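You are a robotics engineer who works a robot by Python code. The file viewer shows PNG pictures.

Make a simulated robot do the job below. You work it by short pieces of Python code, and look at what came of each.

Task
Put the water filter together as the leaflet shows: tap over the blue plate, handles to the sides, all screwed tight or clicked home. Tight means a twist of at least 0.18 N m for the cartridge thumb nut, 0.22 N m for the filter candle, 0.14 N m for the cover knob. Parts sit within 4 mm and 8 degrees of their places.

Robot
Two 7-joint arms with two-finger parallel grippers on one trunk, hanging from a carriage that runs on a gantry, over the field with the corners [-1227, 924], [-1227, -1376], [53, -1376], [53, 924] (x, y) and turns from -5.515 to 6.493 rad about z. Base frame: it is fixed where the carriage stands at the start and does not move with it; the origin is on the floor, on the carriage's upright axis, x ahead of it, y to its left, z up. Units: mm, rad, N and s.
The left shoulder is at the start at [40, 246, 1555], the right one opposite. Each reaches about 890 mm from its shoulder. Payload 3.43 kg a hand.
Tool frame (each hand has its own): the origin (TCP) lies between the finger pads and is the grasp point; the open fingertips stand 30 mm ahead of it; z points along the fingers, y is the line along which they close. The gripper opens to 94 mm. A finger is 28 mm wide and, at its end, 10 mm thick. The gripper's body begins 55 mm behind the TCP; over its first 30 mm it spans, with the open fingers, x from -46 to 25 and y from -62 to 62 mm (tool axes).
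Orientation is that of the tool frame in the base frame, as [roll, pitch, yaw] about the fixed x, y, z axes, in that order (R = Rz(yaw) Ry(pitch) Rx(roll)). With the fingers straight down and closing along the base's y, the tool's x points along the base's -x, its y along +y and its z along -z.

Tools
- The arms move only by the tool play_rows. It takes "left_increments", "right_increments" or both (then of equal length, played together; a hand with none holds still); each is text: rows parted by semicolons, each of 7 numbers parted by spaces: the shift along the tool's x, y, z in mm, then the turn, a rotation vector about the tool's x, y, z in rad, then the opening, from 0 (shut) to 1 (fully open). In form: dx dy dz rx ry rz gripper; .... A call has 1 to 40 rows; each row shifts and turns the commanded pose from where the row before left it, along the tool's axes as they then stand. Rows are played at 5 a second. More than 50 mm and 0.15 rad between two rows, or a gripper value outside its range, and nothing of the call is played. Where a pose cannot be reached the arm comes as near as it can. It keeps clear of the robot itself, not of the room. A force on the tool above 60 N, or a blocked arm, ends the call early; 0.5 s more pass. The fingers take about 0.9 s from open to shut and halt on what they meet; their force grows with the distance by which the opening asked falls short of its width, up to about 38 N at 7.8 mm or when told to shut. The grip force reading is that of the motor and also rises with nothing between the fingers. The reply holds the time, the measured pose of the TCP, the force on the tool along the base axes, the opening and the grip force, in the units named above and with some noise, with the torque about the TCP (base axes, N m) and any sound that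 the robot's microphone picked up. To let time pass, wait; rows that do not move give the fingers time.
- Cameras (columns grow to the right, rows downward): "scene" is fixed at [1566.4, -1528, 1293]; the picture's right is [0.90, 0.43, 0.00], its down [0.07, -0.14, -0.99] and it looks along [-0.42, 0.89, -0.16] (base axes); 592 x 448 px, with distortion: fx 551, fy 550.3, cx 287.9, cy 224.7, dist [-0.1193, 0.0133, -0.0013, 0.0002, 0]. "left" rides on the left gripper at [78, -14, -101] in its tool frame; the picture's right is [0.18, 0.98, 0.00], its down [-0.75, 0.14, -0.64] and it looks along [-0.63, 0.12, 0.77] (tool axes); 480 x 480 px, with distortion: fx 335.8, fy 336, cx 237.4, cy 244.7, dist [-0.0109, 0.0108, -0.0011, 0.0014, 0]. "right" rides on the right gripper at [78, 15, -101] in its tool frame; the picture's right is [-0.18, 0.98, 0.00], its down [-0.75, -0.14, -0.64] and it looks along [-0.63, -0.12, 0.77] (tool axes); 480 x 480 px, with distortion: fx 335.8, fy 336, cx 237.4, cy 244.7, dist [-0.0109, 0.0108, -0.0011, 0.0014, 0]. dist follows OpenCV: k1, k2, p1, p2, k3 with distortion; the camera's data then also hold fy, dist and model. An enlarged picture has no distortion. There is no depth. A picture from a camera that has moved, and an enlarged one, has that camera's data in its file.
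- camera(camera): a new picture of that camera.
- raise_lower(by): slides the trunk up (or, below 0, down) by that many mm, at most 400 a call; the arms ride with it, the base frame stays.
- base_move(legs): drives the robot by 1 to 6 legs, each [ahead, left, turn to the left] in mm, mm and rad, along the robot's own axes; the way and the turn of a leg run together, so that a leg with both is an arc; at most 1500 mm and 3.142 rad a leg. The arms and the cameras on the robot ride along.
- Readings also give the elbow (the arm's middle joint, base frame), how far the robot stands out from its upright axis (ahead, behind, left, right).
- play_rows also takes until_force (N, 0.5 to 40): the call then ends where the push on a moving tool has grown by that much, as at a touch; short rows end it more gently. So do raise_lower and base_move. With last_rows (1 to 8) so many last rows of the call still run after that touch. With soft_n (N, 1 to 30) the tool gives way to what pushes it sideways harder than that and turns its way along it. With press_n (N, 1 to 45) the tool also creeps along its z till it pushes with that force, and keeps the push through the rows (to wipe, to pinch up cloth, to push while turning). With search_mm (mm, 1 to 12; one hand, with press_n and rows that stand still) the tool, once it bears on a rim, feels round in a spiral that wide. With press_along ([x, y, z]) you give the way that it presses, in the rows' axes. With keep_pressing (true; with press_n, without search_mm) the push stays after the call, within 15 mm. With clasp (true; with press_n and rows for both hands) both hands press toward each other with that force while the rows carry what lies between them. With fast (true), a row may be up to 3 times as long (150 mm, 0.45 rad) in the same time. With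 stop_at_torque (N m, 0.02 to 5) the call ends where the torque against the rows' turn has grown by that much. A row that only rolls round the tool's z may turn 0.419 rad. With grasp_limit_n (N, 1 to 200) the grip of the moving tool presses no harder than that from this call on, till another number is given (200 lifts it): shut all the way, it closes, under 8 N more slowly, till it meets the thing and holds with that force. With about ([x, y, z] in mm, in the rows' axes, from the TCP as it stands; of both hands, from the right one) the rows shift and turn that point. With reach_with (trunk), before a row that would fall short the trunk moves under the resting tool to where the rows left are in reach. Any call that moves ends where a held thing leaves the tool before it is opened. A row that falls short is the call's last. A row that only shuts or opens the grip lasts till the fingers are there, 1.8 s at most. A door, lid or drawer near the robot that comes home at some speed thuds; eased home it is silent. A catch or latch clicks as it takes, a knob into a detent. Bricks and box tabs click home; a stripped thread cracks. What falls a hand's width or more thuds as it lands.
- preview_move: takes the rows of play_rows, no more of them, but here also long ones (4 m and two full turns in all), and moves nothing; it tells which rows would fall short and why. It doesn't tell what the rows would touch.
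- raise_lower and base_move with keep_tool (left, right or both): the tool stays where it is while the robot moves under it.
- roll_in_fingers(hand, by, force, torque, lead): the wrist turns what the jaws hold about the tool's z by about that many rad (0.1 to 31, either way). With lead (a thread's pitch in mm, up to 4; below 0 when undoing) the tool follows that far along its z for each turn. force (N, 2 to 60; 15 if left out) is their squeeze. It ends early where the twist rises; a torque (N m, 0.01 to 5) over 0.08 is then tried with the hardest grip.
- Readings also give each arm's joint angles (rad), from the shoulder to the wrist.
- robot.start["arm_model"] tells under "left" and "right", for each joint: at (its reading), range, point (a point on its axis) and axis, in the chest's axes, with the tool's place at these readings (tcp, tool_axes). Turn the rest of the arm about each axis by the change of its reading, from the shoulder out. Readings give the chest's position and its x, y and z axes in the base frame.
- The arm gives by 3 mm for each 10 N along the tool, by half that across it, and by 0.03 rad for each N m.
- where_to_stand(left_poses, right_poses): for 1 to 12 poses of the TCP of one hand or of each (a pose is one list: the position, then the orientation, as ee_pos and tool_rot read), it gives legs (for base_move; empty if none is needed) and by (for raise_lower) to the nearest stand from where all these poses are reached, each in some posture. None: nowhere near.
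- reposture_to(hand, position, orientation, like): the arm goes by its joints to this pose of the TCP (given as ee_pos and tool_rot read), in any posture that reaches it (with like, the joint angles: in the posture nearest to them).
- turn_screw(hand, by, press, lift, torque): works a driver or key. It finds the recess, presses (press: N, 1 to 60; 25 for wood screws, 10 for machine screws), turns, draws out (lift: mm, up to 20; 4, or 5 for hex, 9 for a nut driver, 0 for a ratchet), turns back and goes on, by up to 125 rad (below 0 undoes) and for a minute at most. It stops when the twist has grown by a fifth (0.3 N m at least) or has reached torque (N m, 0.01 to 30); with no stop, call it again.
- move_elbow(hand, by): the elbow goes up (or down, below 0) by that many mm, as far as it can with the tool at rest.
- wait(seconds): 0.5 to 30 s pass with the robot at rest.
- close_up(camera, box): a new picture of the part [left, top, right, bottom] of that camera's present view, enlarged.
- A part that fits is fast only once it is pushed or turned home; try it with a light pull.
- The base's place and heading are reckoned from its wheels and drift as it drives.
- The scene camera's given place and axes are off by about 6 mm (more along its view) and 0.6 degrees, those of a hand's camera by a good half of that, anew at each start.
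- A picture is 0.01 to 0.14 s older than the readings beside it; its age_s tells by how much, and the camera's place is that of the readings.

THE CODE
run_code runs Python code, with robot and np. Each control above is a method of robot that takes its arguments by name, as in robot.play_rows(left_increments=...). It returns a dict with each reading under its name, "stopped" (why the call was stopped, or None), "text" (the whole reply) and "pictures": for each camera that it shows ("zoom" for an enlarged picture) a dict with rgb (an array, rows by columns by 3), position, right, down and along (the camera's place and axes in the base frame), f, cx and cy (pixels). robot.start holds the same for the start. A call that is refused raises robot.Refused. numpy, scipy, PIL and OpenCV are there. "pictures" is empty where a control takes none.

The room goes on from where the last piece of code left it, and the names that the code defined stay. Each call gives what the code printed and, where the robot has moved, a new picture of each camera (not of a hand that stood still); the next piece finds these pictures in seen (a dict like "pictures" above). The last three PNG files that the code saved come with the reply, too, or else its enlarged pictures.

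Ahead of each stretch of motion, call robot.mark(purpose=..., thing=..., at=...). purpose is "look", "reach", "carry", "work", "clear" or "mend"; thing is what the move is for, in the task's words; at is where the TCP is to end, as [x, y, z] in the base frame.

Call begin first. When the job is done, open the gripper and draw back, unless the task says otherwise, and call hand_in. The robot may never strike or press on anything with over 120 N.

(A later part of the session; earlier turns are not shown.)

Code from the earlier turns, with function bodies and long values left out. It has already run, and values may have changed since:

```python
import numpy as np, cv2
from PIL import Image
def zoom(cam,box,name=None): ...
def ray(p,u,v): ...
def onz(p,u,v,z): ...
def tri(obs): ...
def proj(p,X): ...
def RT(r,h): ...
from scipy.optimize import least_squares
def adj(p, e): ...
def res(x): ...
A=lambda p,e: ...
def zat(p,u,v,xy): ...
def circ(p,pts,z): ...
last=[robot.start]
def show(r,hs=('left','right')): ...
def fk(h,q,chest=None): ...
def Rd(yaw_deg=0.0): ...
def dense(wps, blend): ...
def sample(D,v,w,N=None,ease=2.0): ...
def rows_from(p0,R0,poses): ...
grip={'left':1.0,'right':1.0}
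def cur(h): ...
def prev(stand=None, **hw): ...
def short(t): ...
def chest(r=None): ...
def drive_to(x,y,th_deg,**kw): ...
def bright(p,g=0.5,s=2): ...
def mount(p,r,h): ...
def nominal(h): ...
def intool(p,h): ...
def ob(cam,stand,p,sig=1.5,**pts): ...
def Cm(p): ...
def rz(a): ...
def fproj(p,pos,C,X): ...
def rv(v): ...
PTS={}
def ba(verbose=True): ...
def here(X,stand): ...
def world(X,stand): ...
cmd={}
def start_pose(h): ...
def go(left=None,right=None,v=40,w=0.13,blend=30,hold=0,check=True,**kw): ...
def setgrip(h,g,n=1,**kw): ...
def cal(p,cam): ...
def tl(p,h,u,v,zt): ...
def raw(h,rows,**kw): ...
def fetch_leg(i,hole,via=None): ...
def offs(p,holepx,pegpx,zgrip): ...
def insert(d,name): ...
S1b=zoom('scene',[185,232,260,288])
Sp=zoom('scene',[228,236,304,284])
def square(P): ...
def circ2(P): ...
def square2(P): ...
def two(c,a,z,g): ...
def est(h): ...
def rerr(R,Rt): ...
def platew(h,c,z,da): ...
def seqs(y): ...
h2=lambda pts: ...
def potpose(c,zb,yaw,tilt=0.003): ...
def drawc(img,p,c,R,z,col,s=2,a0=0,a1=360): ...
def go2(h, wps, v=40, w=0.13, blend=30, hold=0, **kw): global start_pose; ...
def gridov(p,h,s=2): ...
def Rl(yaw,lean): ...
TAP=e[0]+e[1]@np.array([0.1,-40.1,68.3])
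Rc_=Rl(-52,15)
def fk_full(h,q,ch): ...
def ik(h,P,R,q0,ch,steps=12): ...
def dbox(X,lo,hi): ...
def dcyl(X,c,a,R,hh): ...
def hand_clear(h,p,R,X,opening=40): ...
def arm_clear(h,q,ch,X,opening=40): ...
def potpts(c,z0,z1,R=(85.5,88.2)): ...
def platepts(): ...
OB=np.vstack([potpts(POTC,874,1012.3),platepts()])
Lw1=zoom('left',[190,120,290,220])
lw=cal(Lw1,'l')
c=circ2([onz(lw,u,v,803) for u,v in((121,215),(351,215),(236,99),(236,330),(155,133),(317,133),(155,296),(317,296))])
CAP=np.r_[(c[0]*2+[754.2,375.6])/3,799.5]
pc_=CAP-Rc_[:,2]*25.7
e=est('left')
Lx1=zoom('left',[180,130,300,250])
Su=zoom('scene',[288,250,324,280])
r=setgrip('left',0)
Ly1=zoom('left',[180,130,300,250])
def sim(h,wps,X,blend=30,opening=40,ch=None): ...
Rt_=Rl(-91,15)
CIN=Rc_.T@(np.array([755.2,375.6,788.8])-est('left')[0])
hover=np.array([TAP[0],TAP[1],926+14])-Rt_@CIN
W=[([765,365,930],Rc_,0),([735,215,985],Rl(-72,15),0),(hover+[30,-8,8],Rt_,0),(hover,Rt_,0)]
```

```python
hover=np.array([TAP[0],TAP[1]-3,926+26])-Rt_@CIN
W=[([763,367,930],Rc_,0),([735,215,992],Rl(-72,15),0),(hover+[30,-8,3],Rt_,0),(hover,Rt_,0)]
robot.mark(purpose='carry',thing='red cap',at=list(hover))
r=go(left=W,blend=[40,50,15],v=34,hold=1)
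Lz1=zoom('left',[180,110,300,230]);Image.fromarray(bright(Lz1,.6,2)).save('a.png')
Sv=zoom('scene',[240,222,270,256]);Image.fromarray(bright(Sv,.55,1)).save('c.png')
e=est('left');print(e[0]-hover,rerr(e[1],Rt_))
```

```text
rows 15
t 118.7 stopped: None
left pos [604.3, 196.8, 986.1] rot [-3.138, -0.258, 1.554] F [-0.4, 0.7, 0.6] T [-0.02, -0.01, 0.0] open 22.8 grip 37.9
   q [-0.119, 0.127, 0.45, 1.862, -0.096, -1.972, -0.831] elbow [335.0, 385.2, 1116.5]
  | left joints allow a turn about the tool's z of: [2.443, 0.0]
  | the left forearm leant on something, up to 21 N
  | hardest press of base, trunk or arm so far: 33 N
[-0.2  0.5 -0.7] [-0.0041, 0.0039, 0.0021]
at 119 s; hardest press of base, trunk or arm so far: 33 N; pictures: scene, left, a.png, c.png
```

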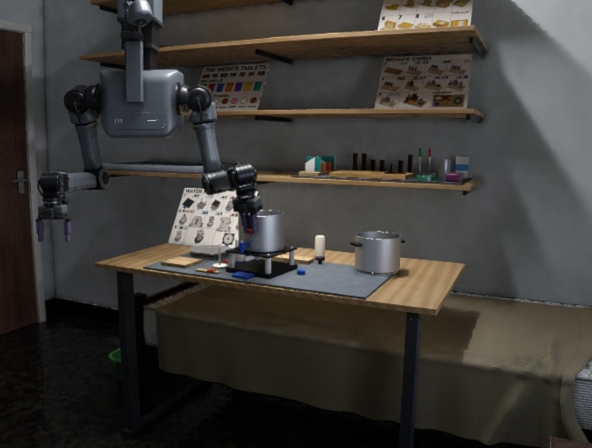

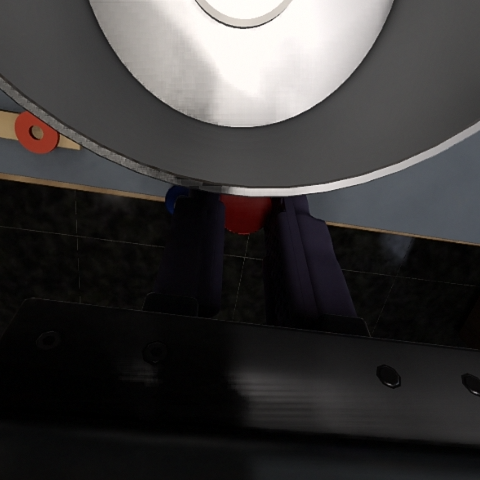

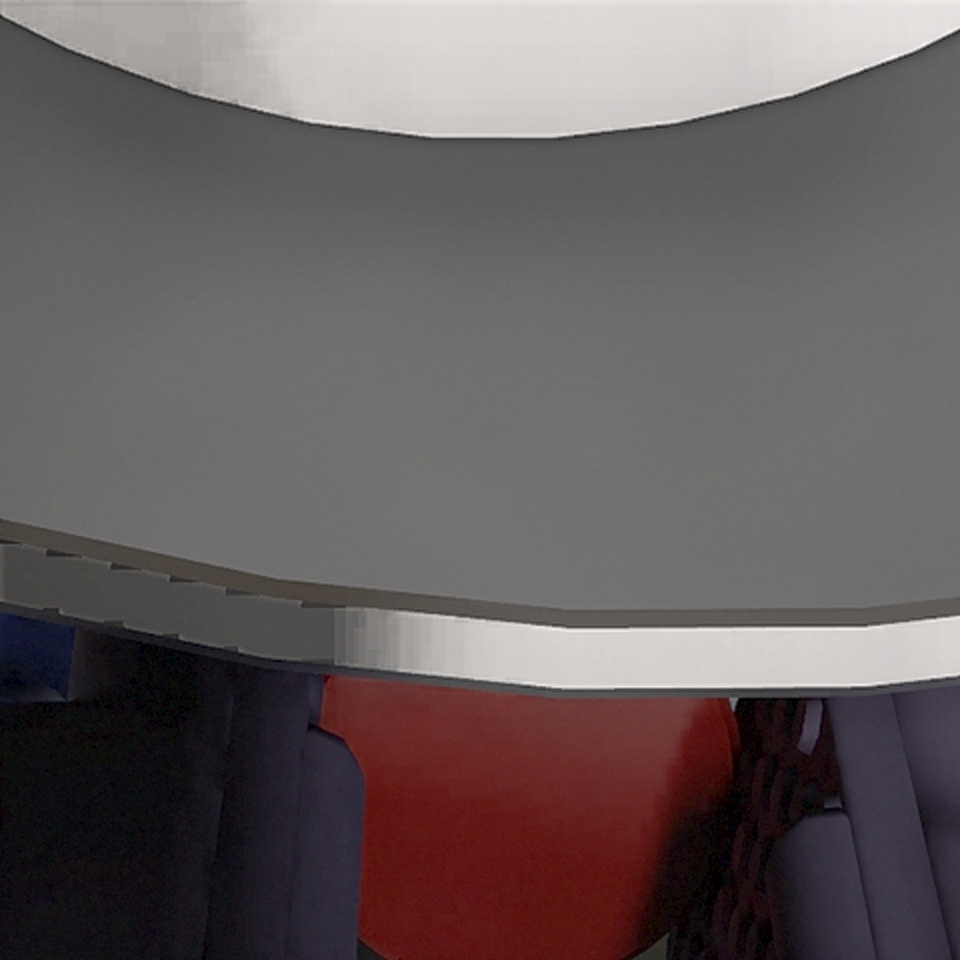

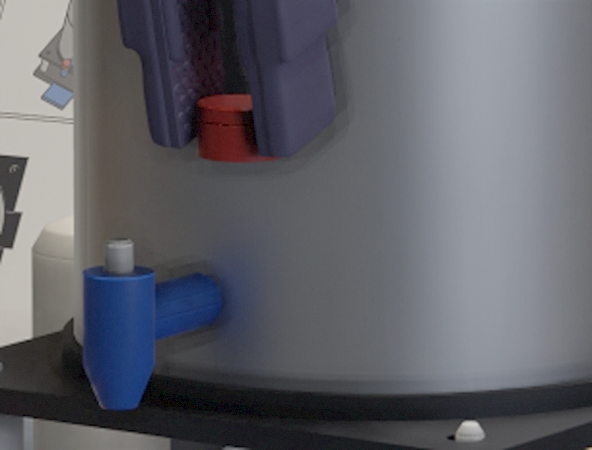

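```python
print(r['text'])
Sw=zoom('scene',[222,196,322,286]);Image.fromarray(bright(Sw,.55,2)).save('c.png')
Sw2=zoom('scene',[170,140,330,290]);Image.fromarray(bright(Sw2,.6,2)).save('b.png')
Lz0=robot.camera(camera='left')['pictures']['left'];Image.fromarray(bright(Lz0,.5,2)).save('a.png')
```

```text
time_s: 118.7
left_ee_pos: [604.3, 196.8, 986.1]
left_tool_rot: [-3.138, -0.258, 1.554]
left_contact_force: [-0.4, 0.7, 0.6]
left_wrist_torque: [-0.02, -0.01, 0.0]
left_opening: 22.8
left_finger_force: 37.9
left_joint angles: [-0.119, 0.127, 0.45, 1.862, -0.096, -1.972, -0.831]
left_elbow: [335.0, 385.2, 1116.5]
right_ee_pos: [-52.7, -119.5, 947.7]
right_tool_rot: [3.141, 0.0, 2.027]
right_contact_force: [0.6, 0.9, 0.0]
right_wrist_torque: [-0.02, -0.03, 0.01]
right_opening: 91.9
right_finger_force: 0.0
right_joint angles: [-0.349, -0.101, 0.173, 2.054, -0.278, -1.698, 0.077]
right_elbow: [-166.7, 223.6, 1124.7]
left joints allow a turn about the tool's z of: [2.443, 0.0]
the left forearm leant on something, up to 21 N
trunk travel left (down, up): [-605.0, 176.0]
robot x, y, heading: [50.2, 277.3, -1.114]
stands out: [416.0, 111.0, 509.0, 328.0]
chest position: [51.2, 278.1, 1452.2]
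chest axes: [[0.4397, -0.8982, -0.0001], [0.8982, 0.4397, 0.0], [0.0001, 0.0, 1.0]]
hardest press of base, trunk or arm so far: 33 N
at 119 s; hardest press of base, trunk or arm so far: 33 N; pictures: c.png, b.png, a.png
```

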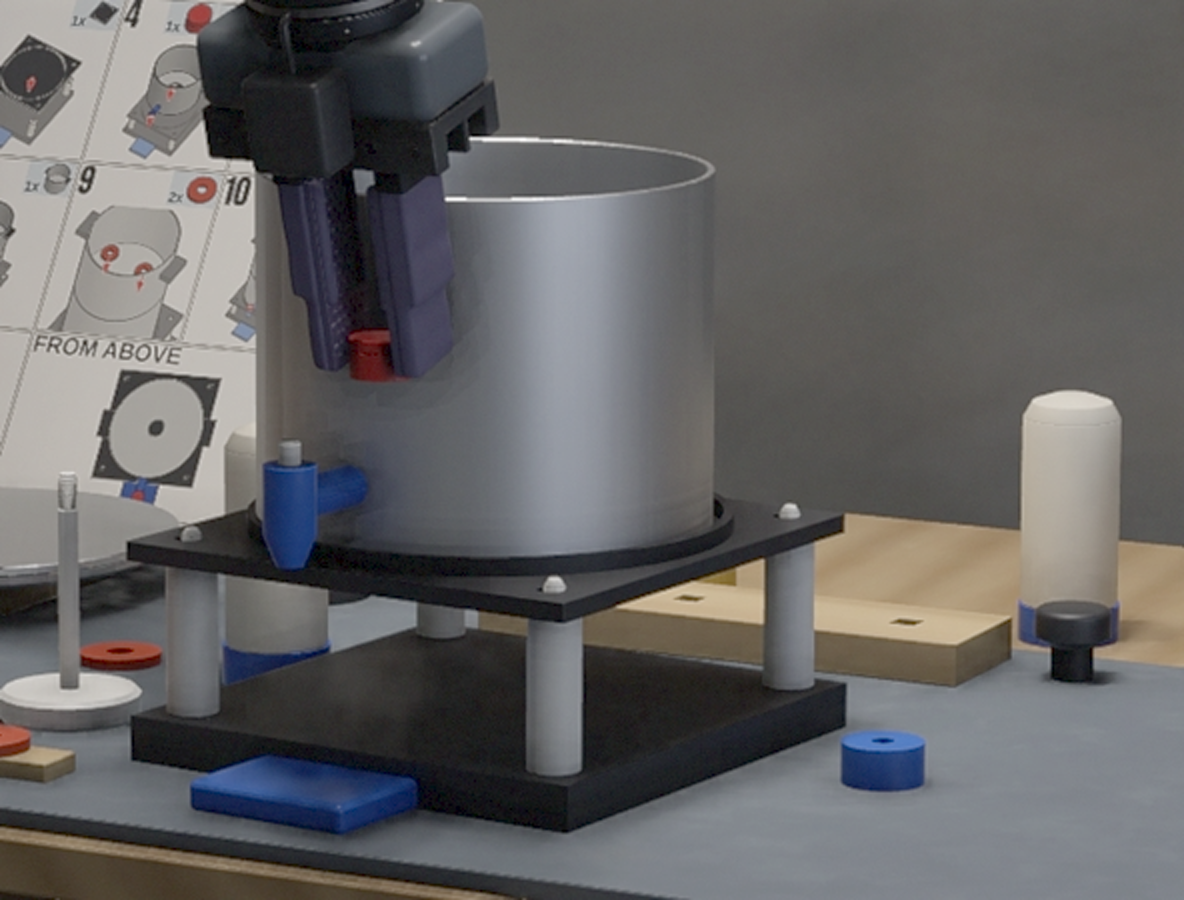

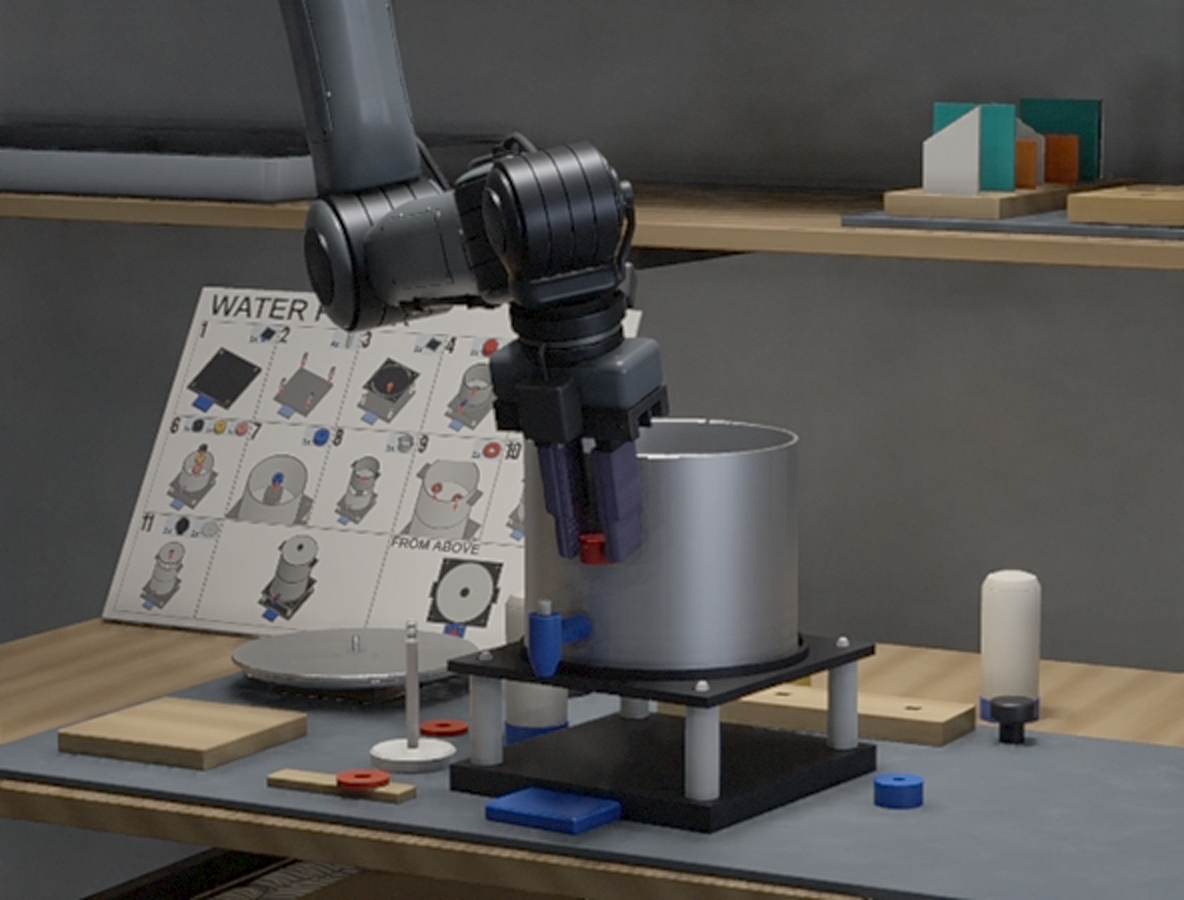

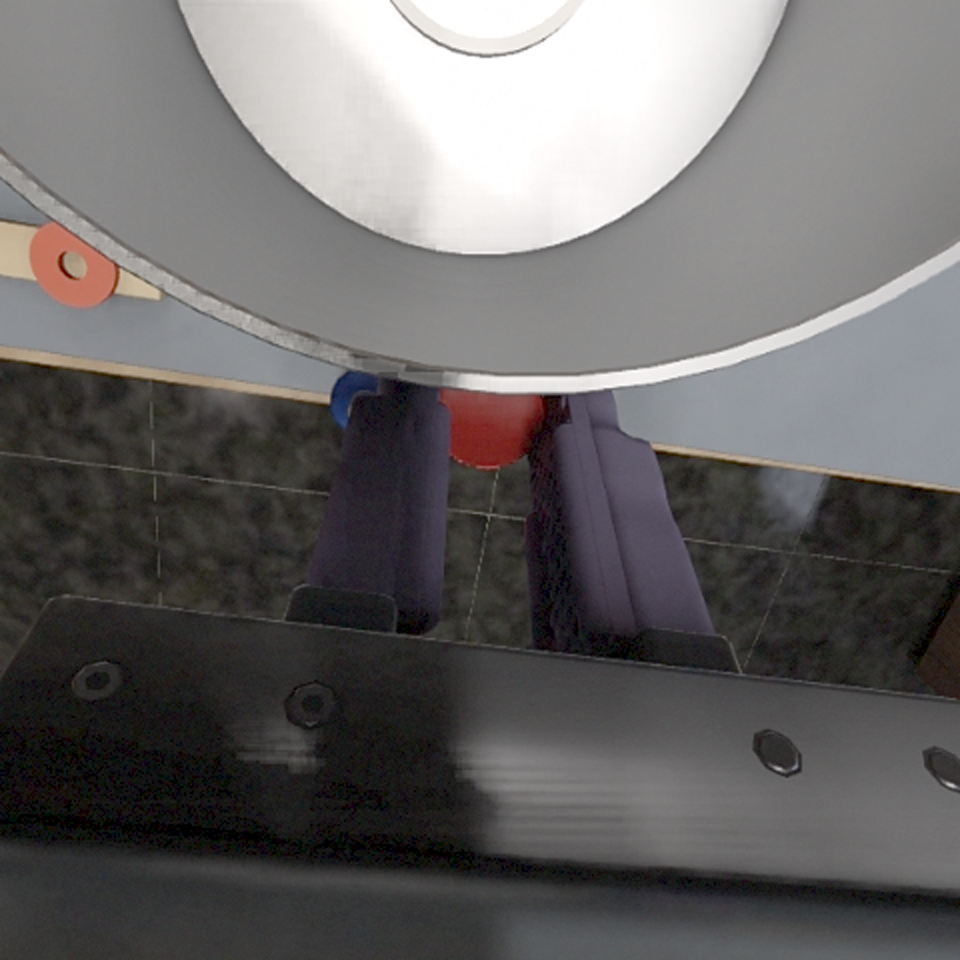

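```python
sw=cal(Sw,'s');sp_=cal(Sp,'s')
now={n:onz(sw,*h2([uv])[0],z) for n,uv,z in(('cFL',(132,718),806.6),('cFR',(568,784),806.6),('cBR',(846,683),806.6),('pFL',(191,527),878.6),('pFR',(554,577),878.6),('pBR',(790,503),878.6),('tap',(290,442),926.3))}
for n in now: print(n,now[n],PTS.get(n))
lz=cal(Lz0,'l')
rimpx=h2([(0,165),(80,238),(200,305),(330,355),(450,380),(560,384),(700,364),(850,310),(955,252)])
for z in(1011,1012.5,1014): print(z,circ2([onz(lz,u,v,z) for u,v in rimpx]))
print('floor',circ2([onz(lz,u,v,877.5) for u,v in h2([(180,0),(215,90),(290,180),(390,238),(490,255),(600,232),(700,160),(760,80),(787,0)])]))
print('washer1',onz(lz,*h2([(73,265)])[0],801.5),PTS['w1'])
S1c=zoom('scene',[185,232,260,288]);Image.fromarray(np.hstack([bright(S1b,.6,1),bright(S1c,.6,1)])).save('a.png')
```

```text
cFL [485.7 218.6 806.6] [504.3 231.9 806.6]
cFR [680.3 202.6 806.6] [705.  230.  806.6]
cBR [703.2 397.8 806.6] [704.5 429.7 806.6]
pFL [500.6 238.2 878.6] [521.8 250.1 878.6]
pFR [665.3 220.1 878.6] [687.7 246.9 878.5]
pBR [682.8 387.7 878.6] [690.8 412.8 878.6]
tap [574.  186.5 926.3] [838.3 239.9 840.7]
1011 (array([588.1, 312.5]), np.float64(90.35220872263649), np.float64(0.6368332223404423))
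1012.5 (array([588.1, 311.4]), np.float64(88.81456239247639), np.float64(0.6259953659019004))
1014 (array([588.1, 310.3]), np.float64(87.27691606231247), np.float64(0.615157509460829))
floor (array([588.7, 309.3]), np.float64(85.78585804517812), np.float64(1.2900726849559732))
washer1 [438.6 187.  801.5] [440.7 186.  801.5]
at 119 s; hardest press of base, trunk or arm so far: 33 N; pictures: a.png
```

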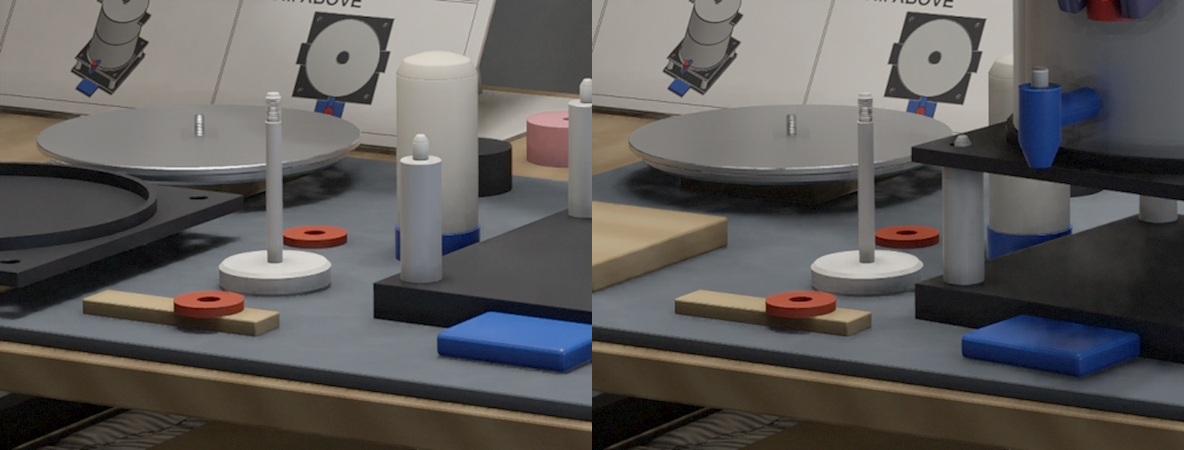

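```python
POTC=np.array([588.3,310.7,874.4]);TAP=np.array([575.3,185.5,926.0])
OB=potpts(POTC,874,1012.3)
Rt_=Rl(-96,15)
hover=np.array([TAP[0]-0.5,TAP[1]-4,926+17])-Rt_@CIN
W=[(hover,Rt_,0)]
print(sim('left',W,OB,opening=24))
robot.mark(purpose='carry',thing='red cap',at=list(hover))
r=go(left=W,v=14,hold=1)
Lz1=zoom('left',[180,120,300,240]);Image.fromarray(bright(Lz1,.6,2)).save('a.png')
Sv=zoom('scene',[234,224,258,254]);Image.fromarray(bright(Sv,.55,2)).save('c.png')
e=est('left');print(e[0]-hover,rerr(e[1],Rt_))
```

```text
{'fore': (86.3, [600.0, 194.0, 985.0]), 'elbow': (135.4, [600.0, 194.0, 985.0]), 'j5': (86.1, [578.0, 179.0, 979.0]), 'j6': (129.3, [578.0, 179.0, 979.0]), 'body': (37.5, [600.0, 194.0, 985.0]), 'cam': (75.4, [574.0, 176.0, 977.0]), 'fing': (7.3, [600.0, 194.0, 985.0])}
rows 6
t 120.1 stopped: None
left pos [575.0, 175.5, 976.7] rot [-3.139, -0.262, 1.466] F [0.3, 0.5, -0.6] T [0.02, 0.02, 0.01] open 22.8 grip 38.2
   q [-0.147, 0.117, 0.36, 1.883, -0.122, -1.951, -0.799] elbow [326.1, 388.3, 1117.5]
  | left joints allow a turn about the tool's z of: [2.443, 0.0]
  | hardest press of base, trunk or arm so far: 33 N
[ 0.9 -1.  -0.3] [-0.0001, 0.0025, 0.0001]
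at 120 s; hardest press of base, trunk or arm so far: 33 N; pictures: scene, left, a.png, c.png
```

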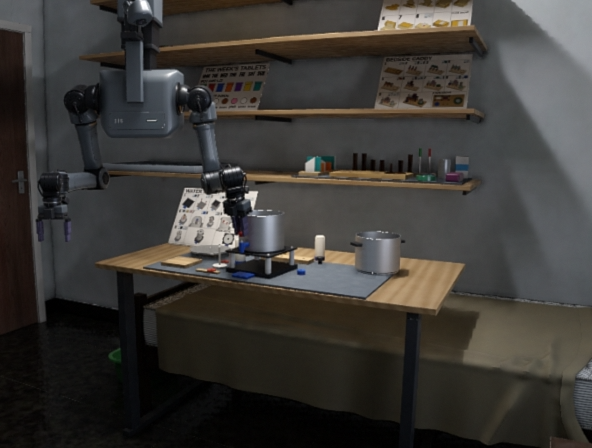

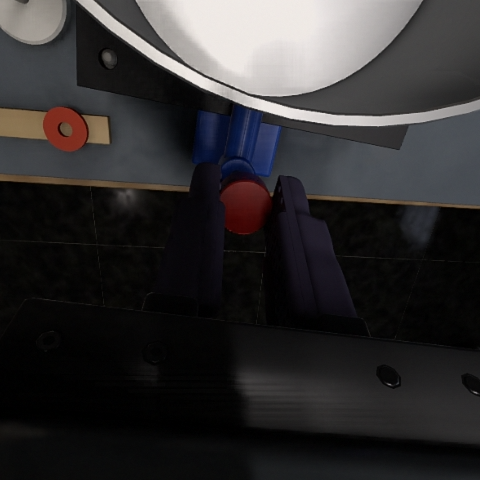

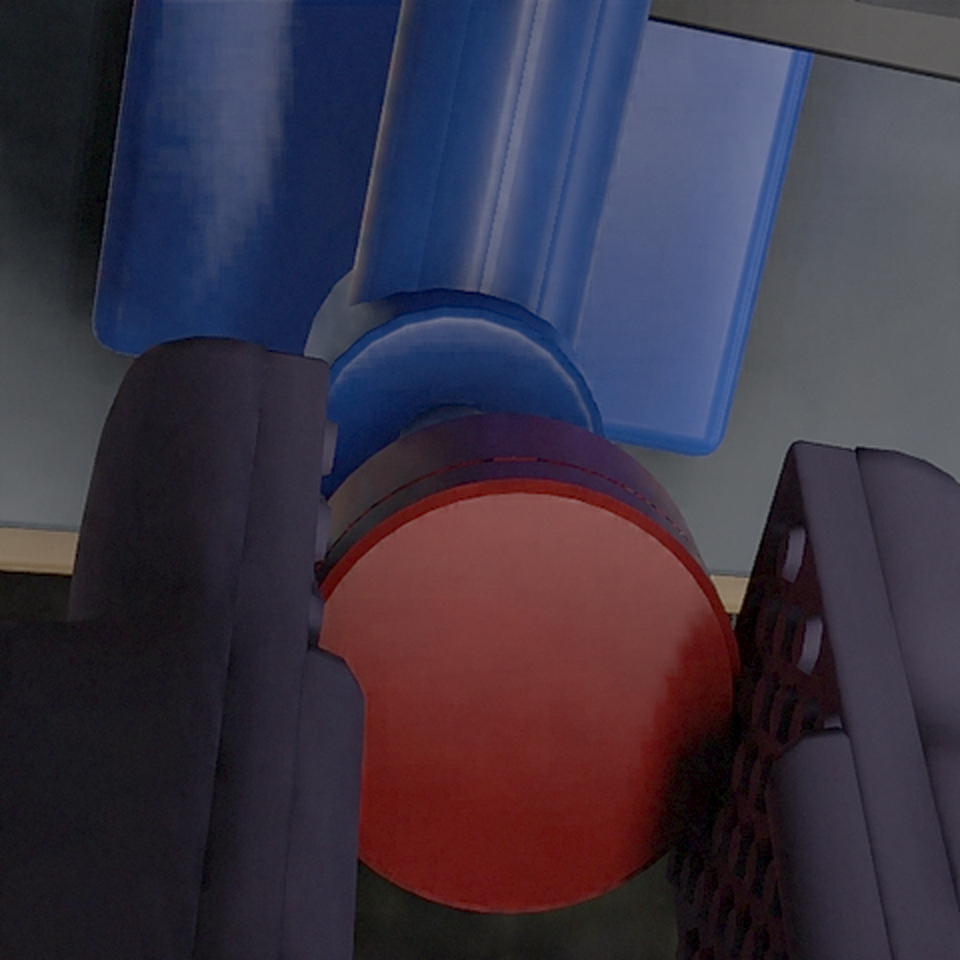

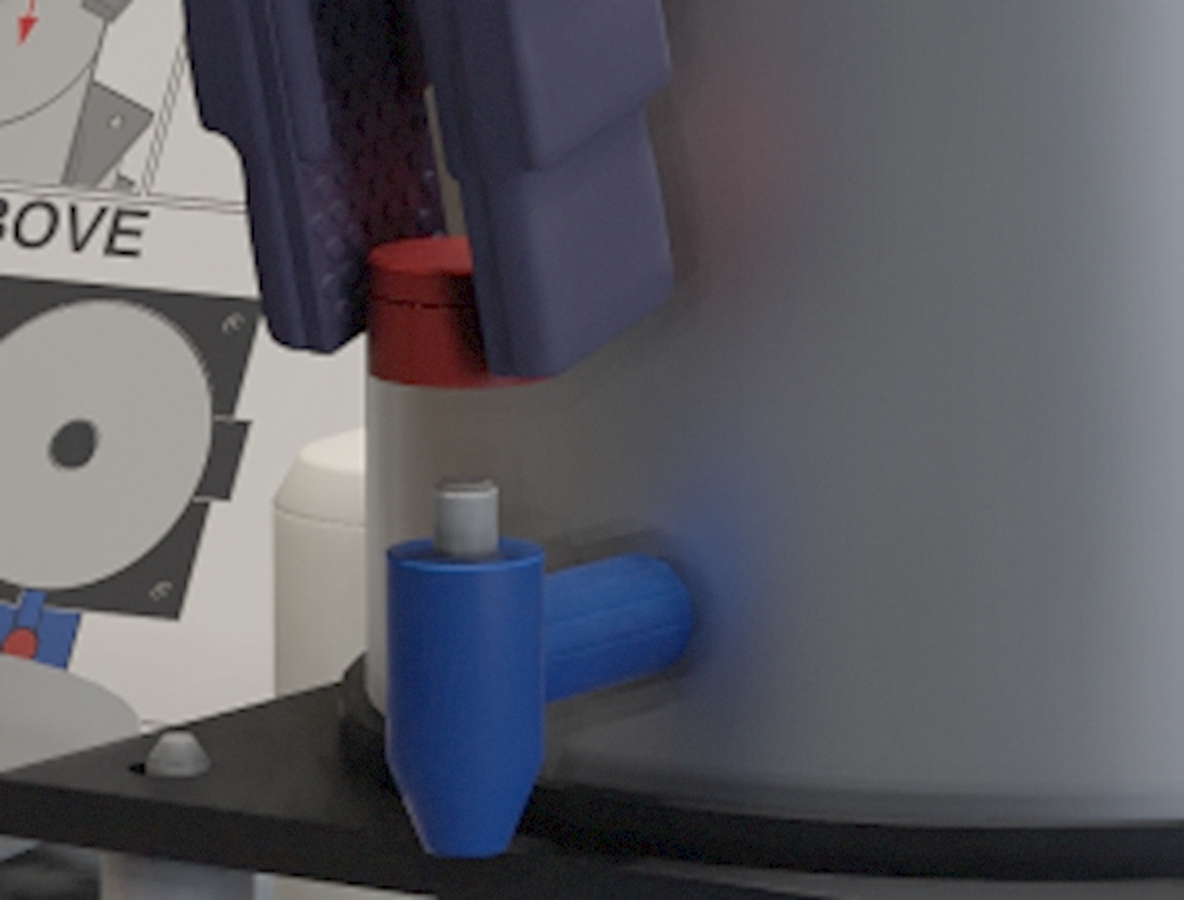

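```python
lz=cal(Lz1,'l')
def circR(P,R):
    P=np.array(P)[:,:2];c0=circ2(P)[0];s=least_squares(lambda c:np.linalg.norm(P-c,axis=1)-R,c0);return s.x,np.abs(s.fun).max()
capP=h2([(322,590),(400,510),(520,478),(640,520),(720,612),(520,912),(400,880),(620,888)])
for z in(955,956.5,958): print('cap',z,circ2([onz(lz,u,v,z) for u,v in capP]))
tapP=h2([(328,366),(380,325),(450,305),(520,317),(570,358),(600,420)])
for z in(915,917): print('tap',z,circ2([onz(lz,u,v,z) for u,v in tapP]),circR([onz(lz,u,v,z) for u,v in tapP],10))
print(e[0]+e[1]@CIN)
```

```text
cap 955 (array([575.9, 179.8]), np.float64(12.105090070743678), np.float64(0.23520188660238261))
cap 956.5 (array([575.8, 180.3]), np.float64(11.972105164532984), np.float64(0.23261799002118622))
cap 958 (array([575.6, 180.8]), np.float64(11.839120258307979), np.float64(0.23003409345758286))
tap 915 (array([573.9, 183. ]), np.float64(10.14311990356052), np.float64(0.13093177378361887)) (array([573.9, 183.2]), np.float64(0.16499147509187573))
tap 917 (array([573.8, 183.5]), np.float64(10.028209135815043), np.float64(0.12944845597167642)) (array([573.8, 183.6]), np.float64(0.12680954624729424))
[575.6 180.5 942.7]
at 120 s; hardest press of base, trunk or arm so far: 33 N; pictures: none, as the robot has not moved
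```

```python
p0=cmd['left'][0]
robot.mark(purpose='work',thing='red cap',at=list(p0+[-1.6,3.4,-24]))
r=go2('left',[(p0+[-1.6,3.4,-13],Rt_,0)],v=6,hold=1)
Lz2=zoom('left',[180,120,300,240]);Image.fromarray(bright(Lz2,.6,1)).save('a.png')
Sv=zoom('scene',[234,224,258,254]);Image.fromarray(bright(Sv,.55,2)).save('c.png')
e=est('left');print(e[0]+e[1]@CIN,rerr(e[1],Rt_))
```

```text
rows 6
t 121.4 stopped: None
left pos [572.6, 179.0, 962.6] rot [-3.139, -0.262, 1.466] F [0.4, -0.2, -0.3] T [-0.04, -0.01, -0.01] open 22.8 grip 38.0
   q [-0.164, 0.115, 0.354, 1.862, -0.12, -1.913, -0.791] elbow [321.2, 394.2, 1114.6]
  | left joints allow a turn about the tool's z of: [2.618, 0.0]
  | hardest press of base, trunk or arm so far: 33 N
[572.6 184.2 928.5] [-0.0005, 0.0031, 0.0009]
at 121 s; hardest press of base, trunk or arm so far: 33 N; pictures: scene, left, a.png, c.png
```

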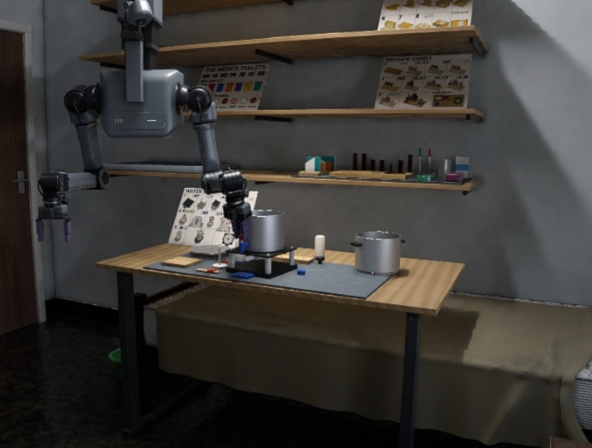

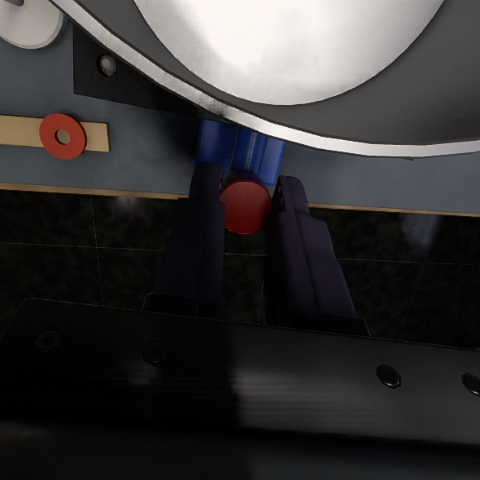

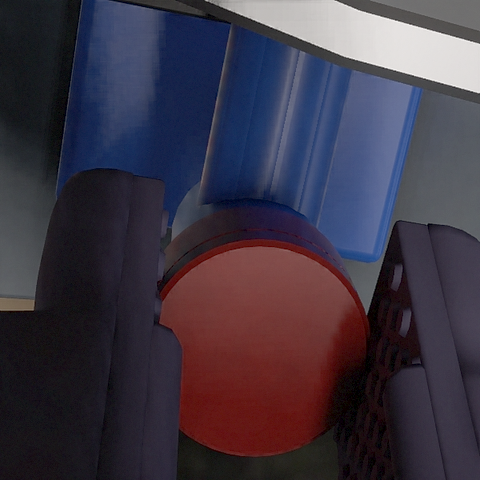

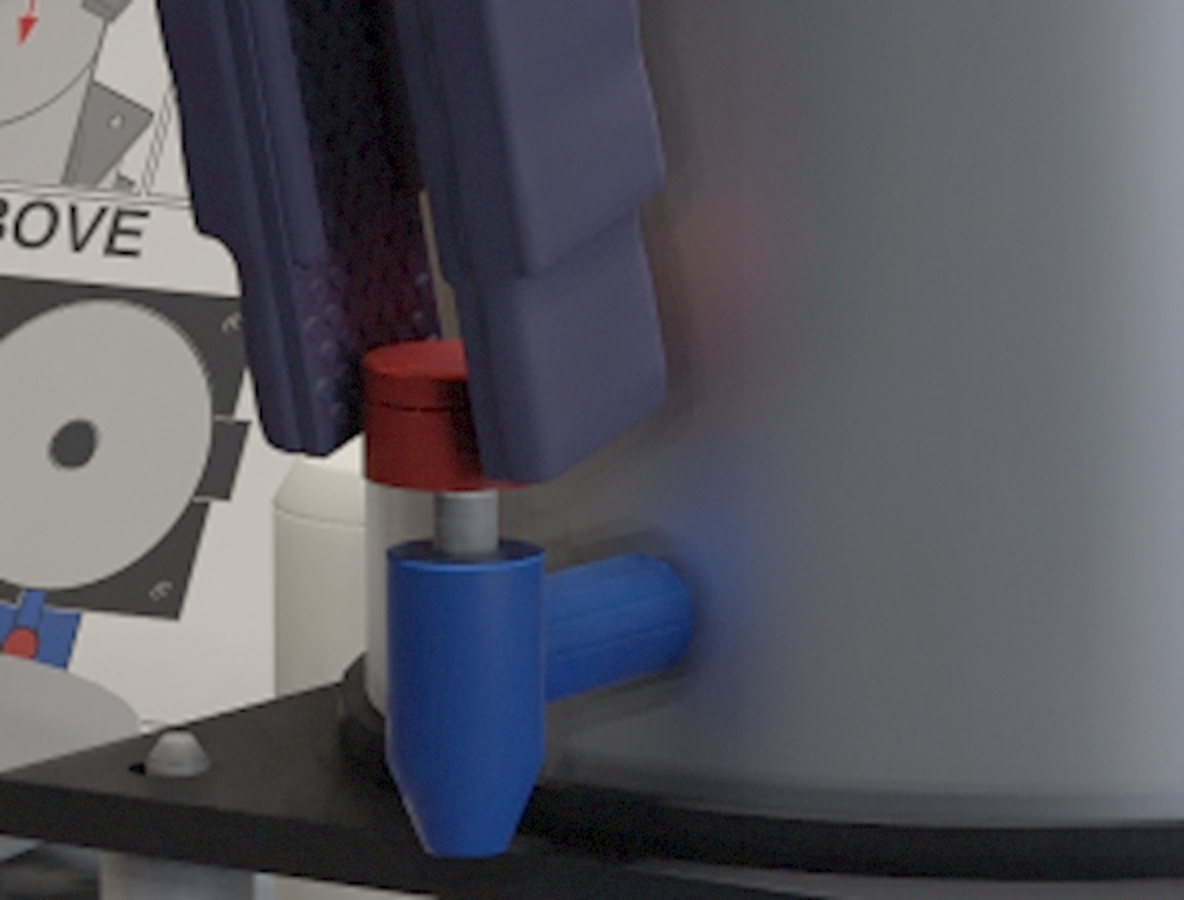

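```python
p0=cmd['left'][0]
r=go2('left',[(p0+[1.5,-0.3,0.2],Rt_,0),(p0+[1.5,-0.3,-13.5],Rt_,0)],v=2.2,blend=0.3,hold=2,until_force=8)
Sv=zoom('scene',[234,224,258,254]);Image.fromarray(bright(Sv,.55,2)).save('c.png')
e=est('left');print(e[0]+e[1]@CIN,rerr(e[1],Rt_))
```

```text
rows 11
t 123.9 stopped: stopped in row 10 (left hand): the force on the tool changed by as much as was asked; the commanded pose now lies on the row's line, as far along as the tool got
left pos [573.9, 178.9, 954.9] rot [-3.139, -0.262, 1.468] F [-0.6, 0.0, 2.1] T [0.0, 0.04, 0.01] open 22.8 grip 37.6
   q [-0.162, 0.119, 0.351, 1.836, -0.122, -1.89, -0.785] elbow [321.5, 395.6, 1115.1]
  | left joints allow a turn about the tool's z of: [2.618, 0.0]
  | hardest press of base, trunk or arm so far: 33 N
  | stopped in row 10 (left hand): the force on the tool changed by as much as was asked; the commanded pose now lies on the row's line, as far along as the tool got
[574.4 184.2 920.3] [0.0005, 0.0022, 0.0025]
at 124 s; hardest press of base, trunk or arm so far: 33 N; pictures: scene, left, c.png
```

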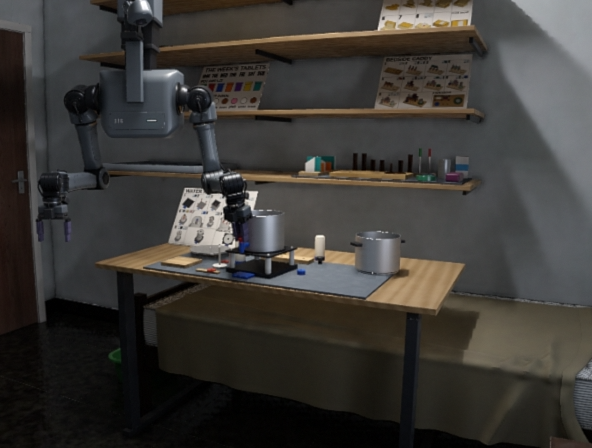

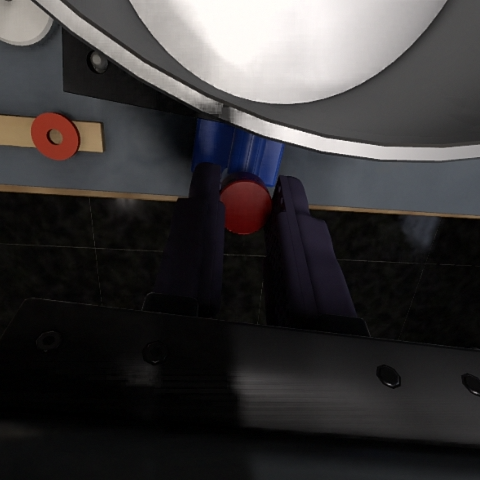

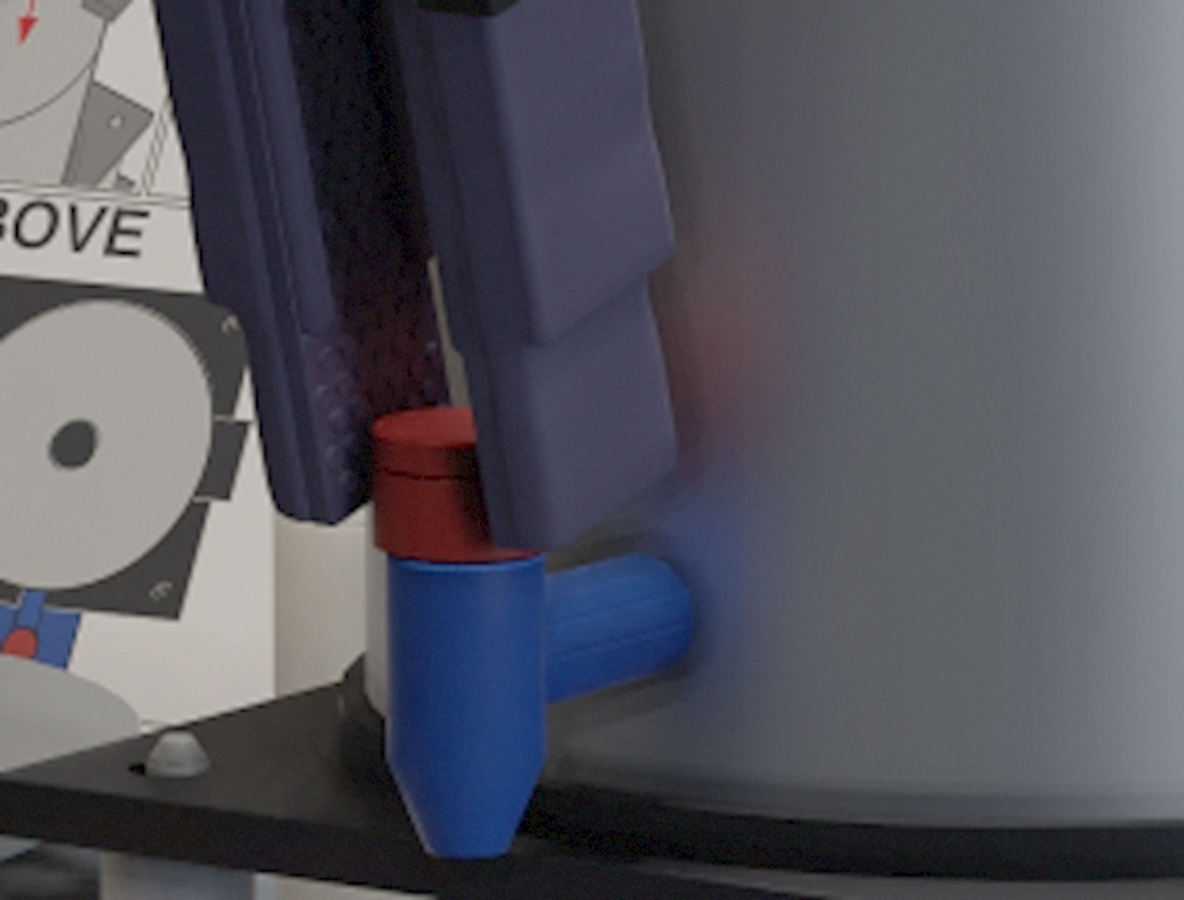

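```python
r=raw('left',';'.join(['0 0 1.0 0 0 0 0']*4+['0 0 0 0 0 0 0']*3),until_force=13)
Sv=zoom('scene',[234,224,258,254]);Image.fromarray(bright(Sv,.55,1)).save('c.png')
```

```text
t 125.4 stopped: None
left pos [573.6, 178.7, 953.5] rot [-3.139, -0.264, 1.468] F [-2.2, -1.3, 11.3] T [0.13, 0.04, -0.04] open 22.8 grip 37.8
   q [-0.164, 0.119, 0.349, 1.834, -0.122, -1.887, -0.782] elbow [321.2, 394.7, 1119.0]
  | left joints allow a turn about the tool's z of: [2.793, -0.175]
  | heard: snap
  | hardest press of base, trunk or arm so far: 33 N
at 125 s; hardest press of base, trunk or arm so far: 33 N; pictures: scene, c.png
```

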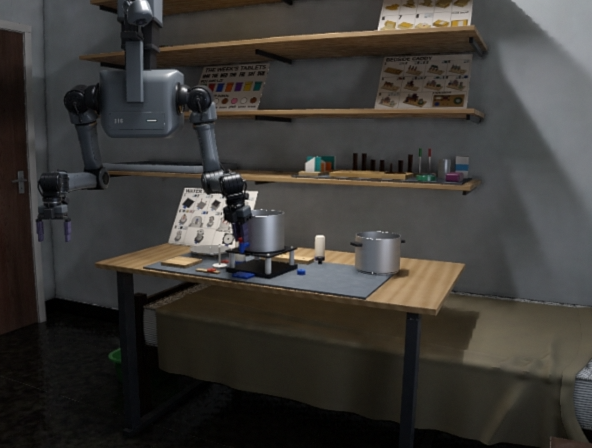

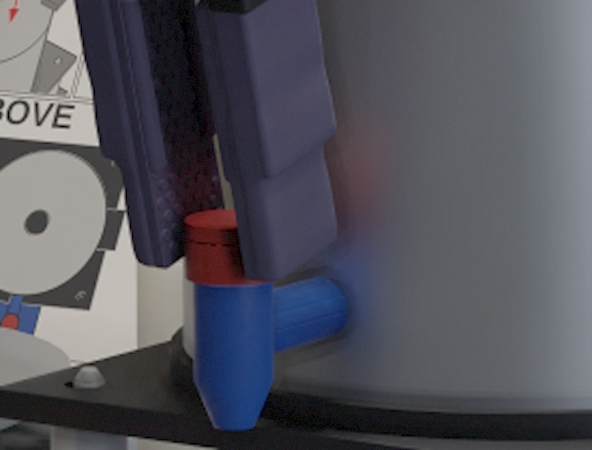

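```python
robot.mark(purpose='clear',thing='red cap',at=[572,150,985])
r=raw('left','0 0 -2 0 0 0 0;0 0 -2.6 0 0 0 0;0 0 0 0 0 0 0;0 0 0 0 0 0 0')
r=setgrip('left',0.5)
lz=cal(Lz1,'l')
print('blue',[onz(lz,u,v,799) for u,v in h2([(92,352),(722,456),(134,0),(812,50)])])
Ma0=robot.camera(camera='left')['pictures']['left'];Image.fromarray(bright(Ma0,.5,2)).save('a.png')
Sw=zoom('scene',[222,226,302,286]);Image.fromarray(bright(Sw,.55,2)).save('c.png')
```

```text
t 126.3 stopped: None
left pos [573.5, 179.0, 953.9] rot [-3.141, -0.26, 1.468] F [0.6, 0.0, -1.9] T [-0.08, -0.11, 0.03] open 22.8 grip 38.6
   q [-0.164, 0.119, 0.351, 1.836, -0.122, -1.885, -0.784] elbow [321.2, 394.7, 1119.0]
  | left joints allow a turn about the tool's z of: [2.618, 0.0]
  | hardest press of base, trunk or arm so far: 33 N
t 127.1 stopped: None
left pos [575.1, 180.3, 955.2] rot [-3.141, -0.26, 1.468] F [-0.6, -0.9, 1.2] T [0.01, -0.02, 0.0] open 46.9 grip 0.0
   q [-0.166, 0.117, 0.351, 1.84, -0.122, -1.888, -0.784] elbow [321.2, 394.7, 1119.0]
  | left joints allow a turn about the tool's z of: [2.618, 0.0]
  | hardest press of base, trunk or arm so far: 33 N
blue [array([540.9, 163.7, 799. ]), array([610.3, 156.7, 799. ]), array([544.6, 199.7, 799. ]), array([614.8, 199.7, 799. ])]
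at 127 s; hardest press of base, trunk or arm so far: 33 N; pictures: scene, left, a.png, c.png
```

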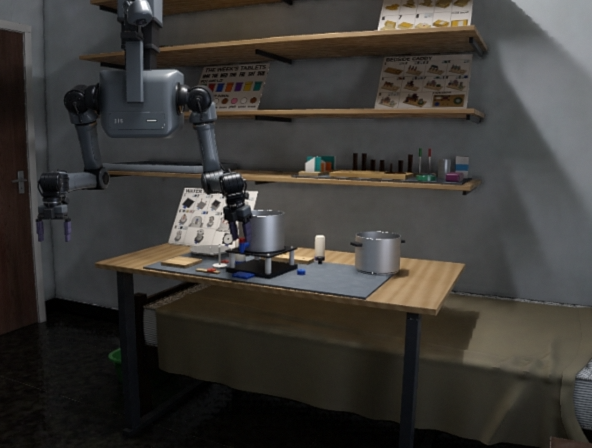

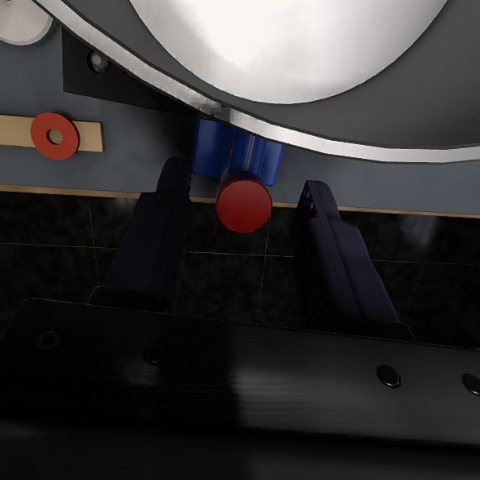

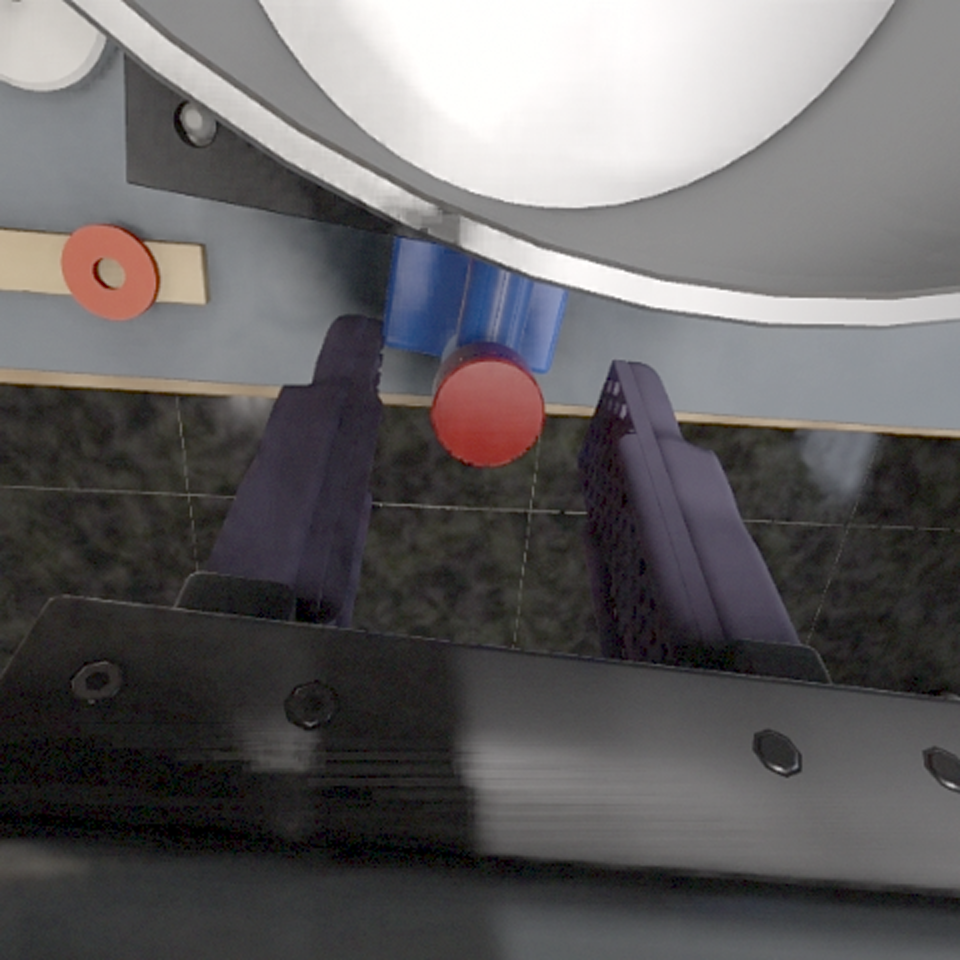

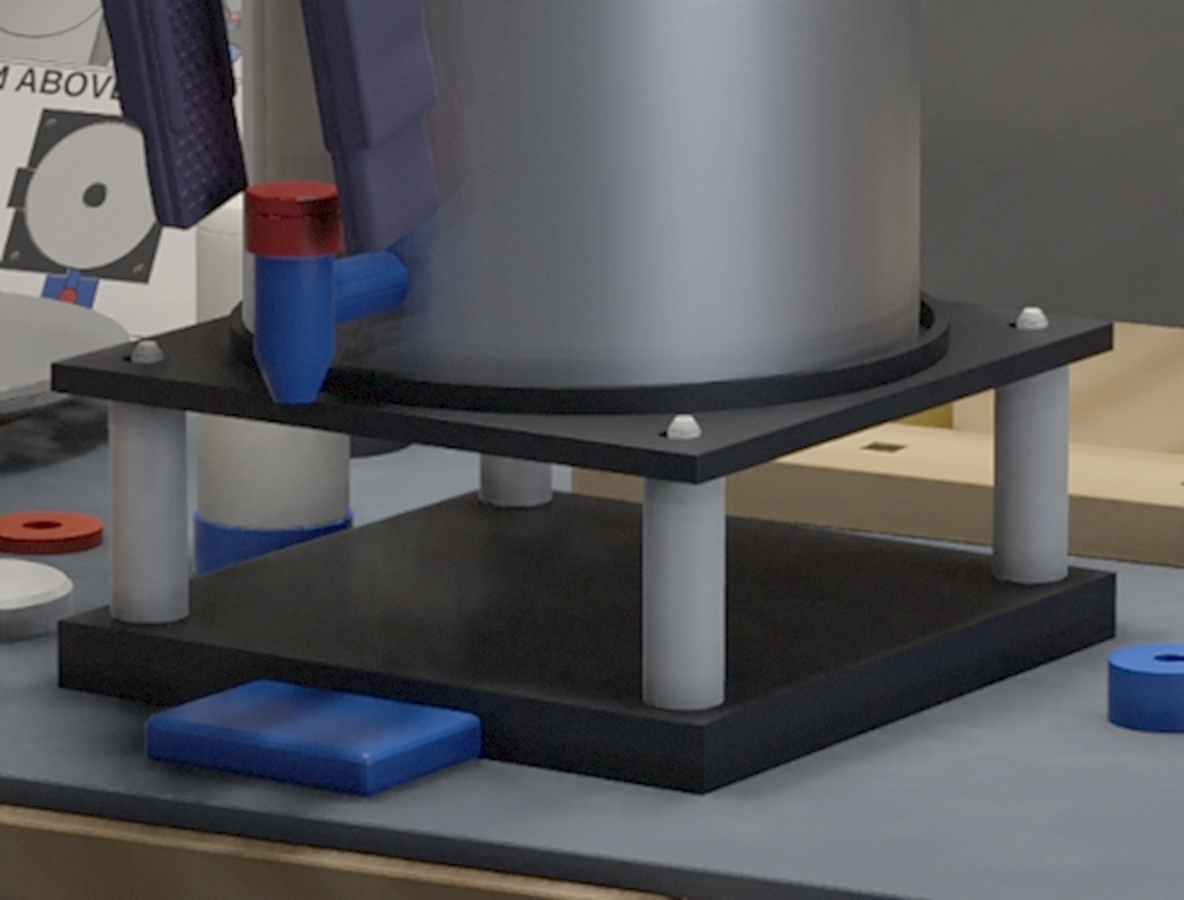

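```python
def standpts(c,yaw,top=1012.3,extra=True):
    Z=rz(np.radians(yaw));g=np.arange(-100,101,5.);a=np.radians(np.arange(0,360,20.))
    P=[[x,y,z] for x in g for y in g if max(abs(x),abs(y))>=95 for z in(797,806.6,866.5,874.5)]
    P+=[[sx*83+10*np.cos(t),sy*83+10*np.sin(t),z] for sx in(-1,1) for sy in(-1,1) for t in a for z in np.arange(810,866,8.)]
    P+=[[12*np.cos(t),-126+12*np.sin(t),z] for t in a for z in np.arange(879,935,5.)]+[[0,y,z] for y in np.arange(-126,-88,5.) for z in(895,913)]
    return np.vstack([np.array(P)@Z.T+[c[0],c[1],0],potpts(c,874,top)])
BC=np.array([590.8,309.4]);BY=-5.8
OB=standpts([589.6,310],BY)
Rb_=Rl(-90+BY,35);u_=rz(np.radians(BY))[:,1]
tip=np.r_[BC,798.8]-u_*124.5;pb=tip-30*Rb_[:,2];print(pb)
cmd['left']=est('left')
W=[([569,128,940],Rl(-96,16),0.9),([571,128,862],Rl(-96,31),1.0),(pb+[-1,-10,16],Rb_,1.0)]
print(sim('left',W+[(pb,Rb_,1)],OB,blend=[20,25,5],opening=80))
print(robot.preview_move(left_increments=rows_from(*start_pose('left'),W+[(pb,Rb_,1),(pb+[28,22,0],Rl(-90,35),1)]))['text'])
```

```text
[576.5 168.4 823.4]
{'fore': (23.7, [576.0, 168.0, 823.0]), 'elbow': (86.8, [575.0, 155.0, 842.0]), 'j5': (44.2, [576.0, 168.0, 823.0]), 'j6': (75.7, [576.0, 168.0, 823.0]), 'body': (15.5, [576.0, 168.0, 823.0]), 'cam': (14.9, [576.0, 168.0, 823.0]), 'fing': (13.5, [576.0, 168.0, 823.0])}
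every row is in reach
at 127 s; hardest press of base, trunk or arm so far: 33 N; pictures: scene
```

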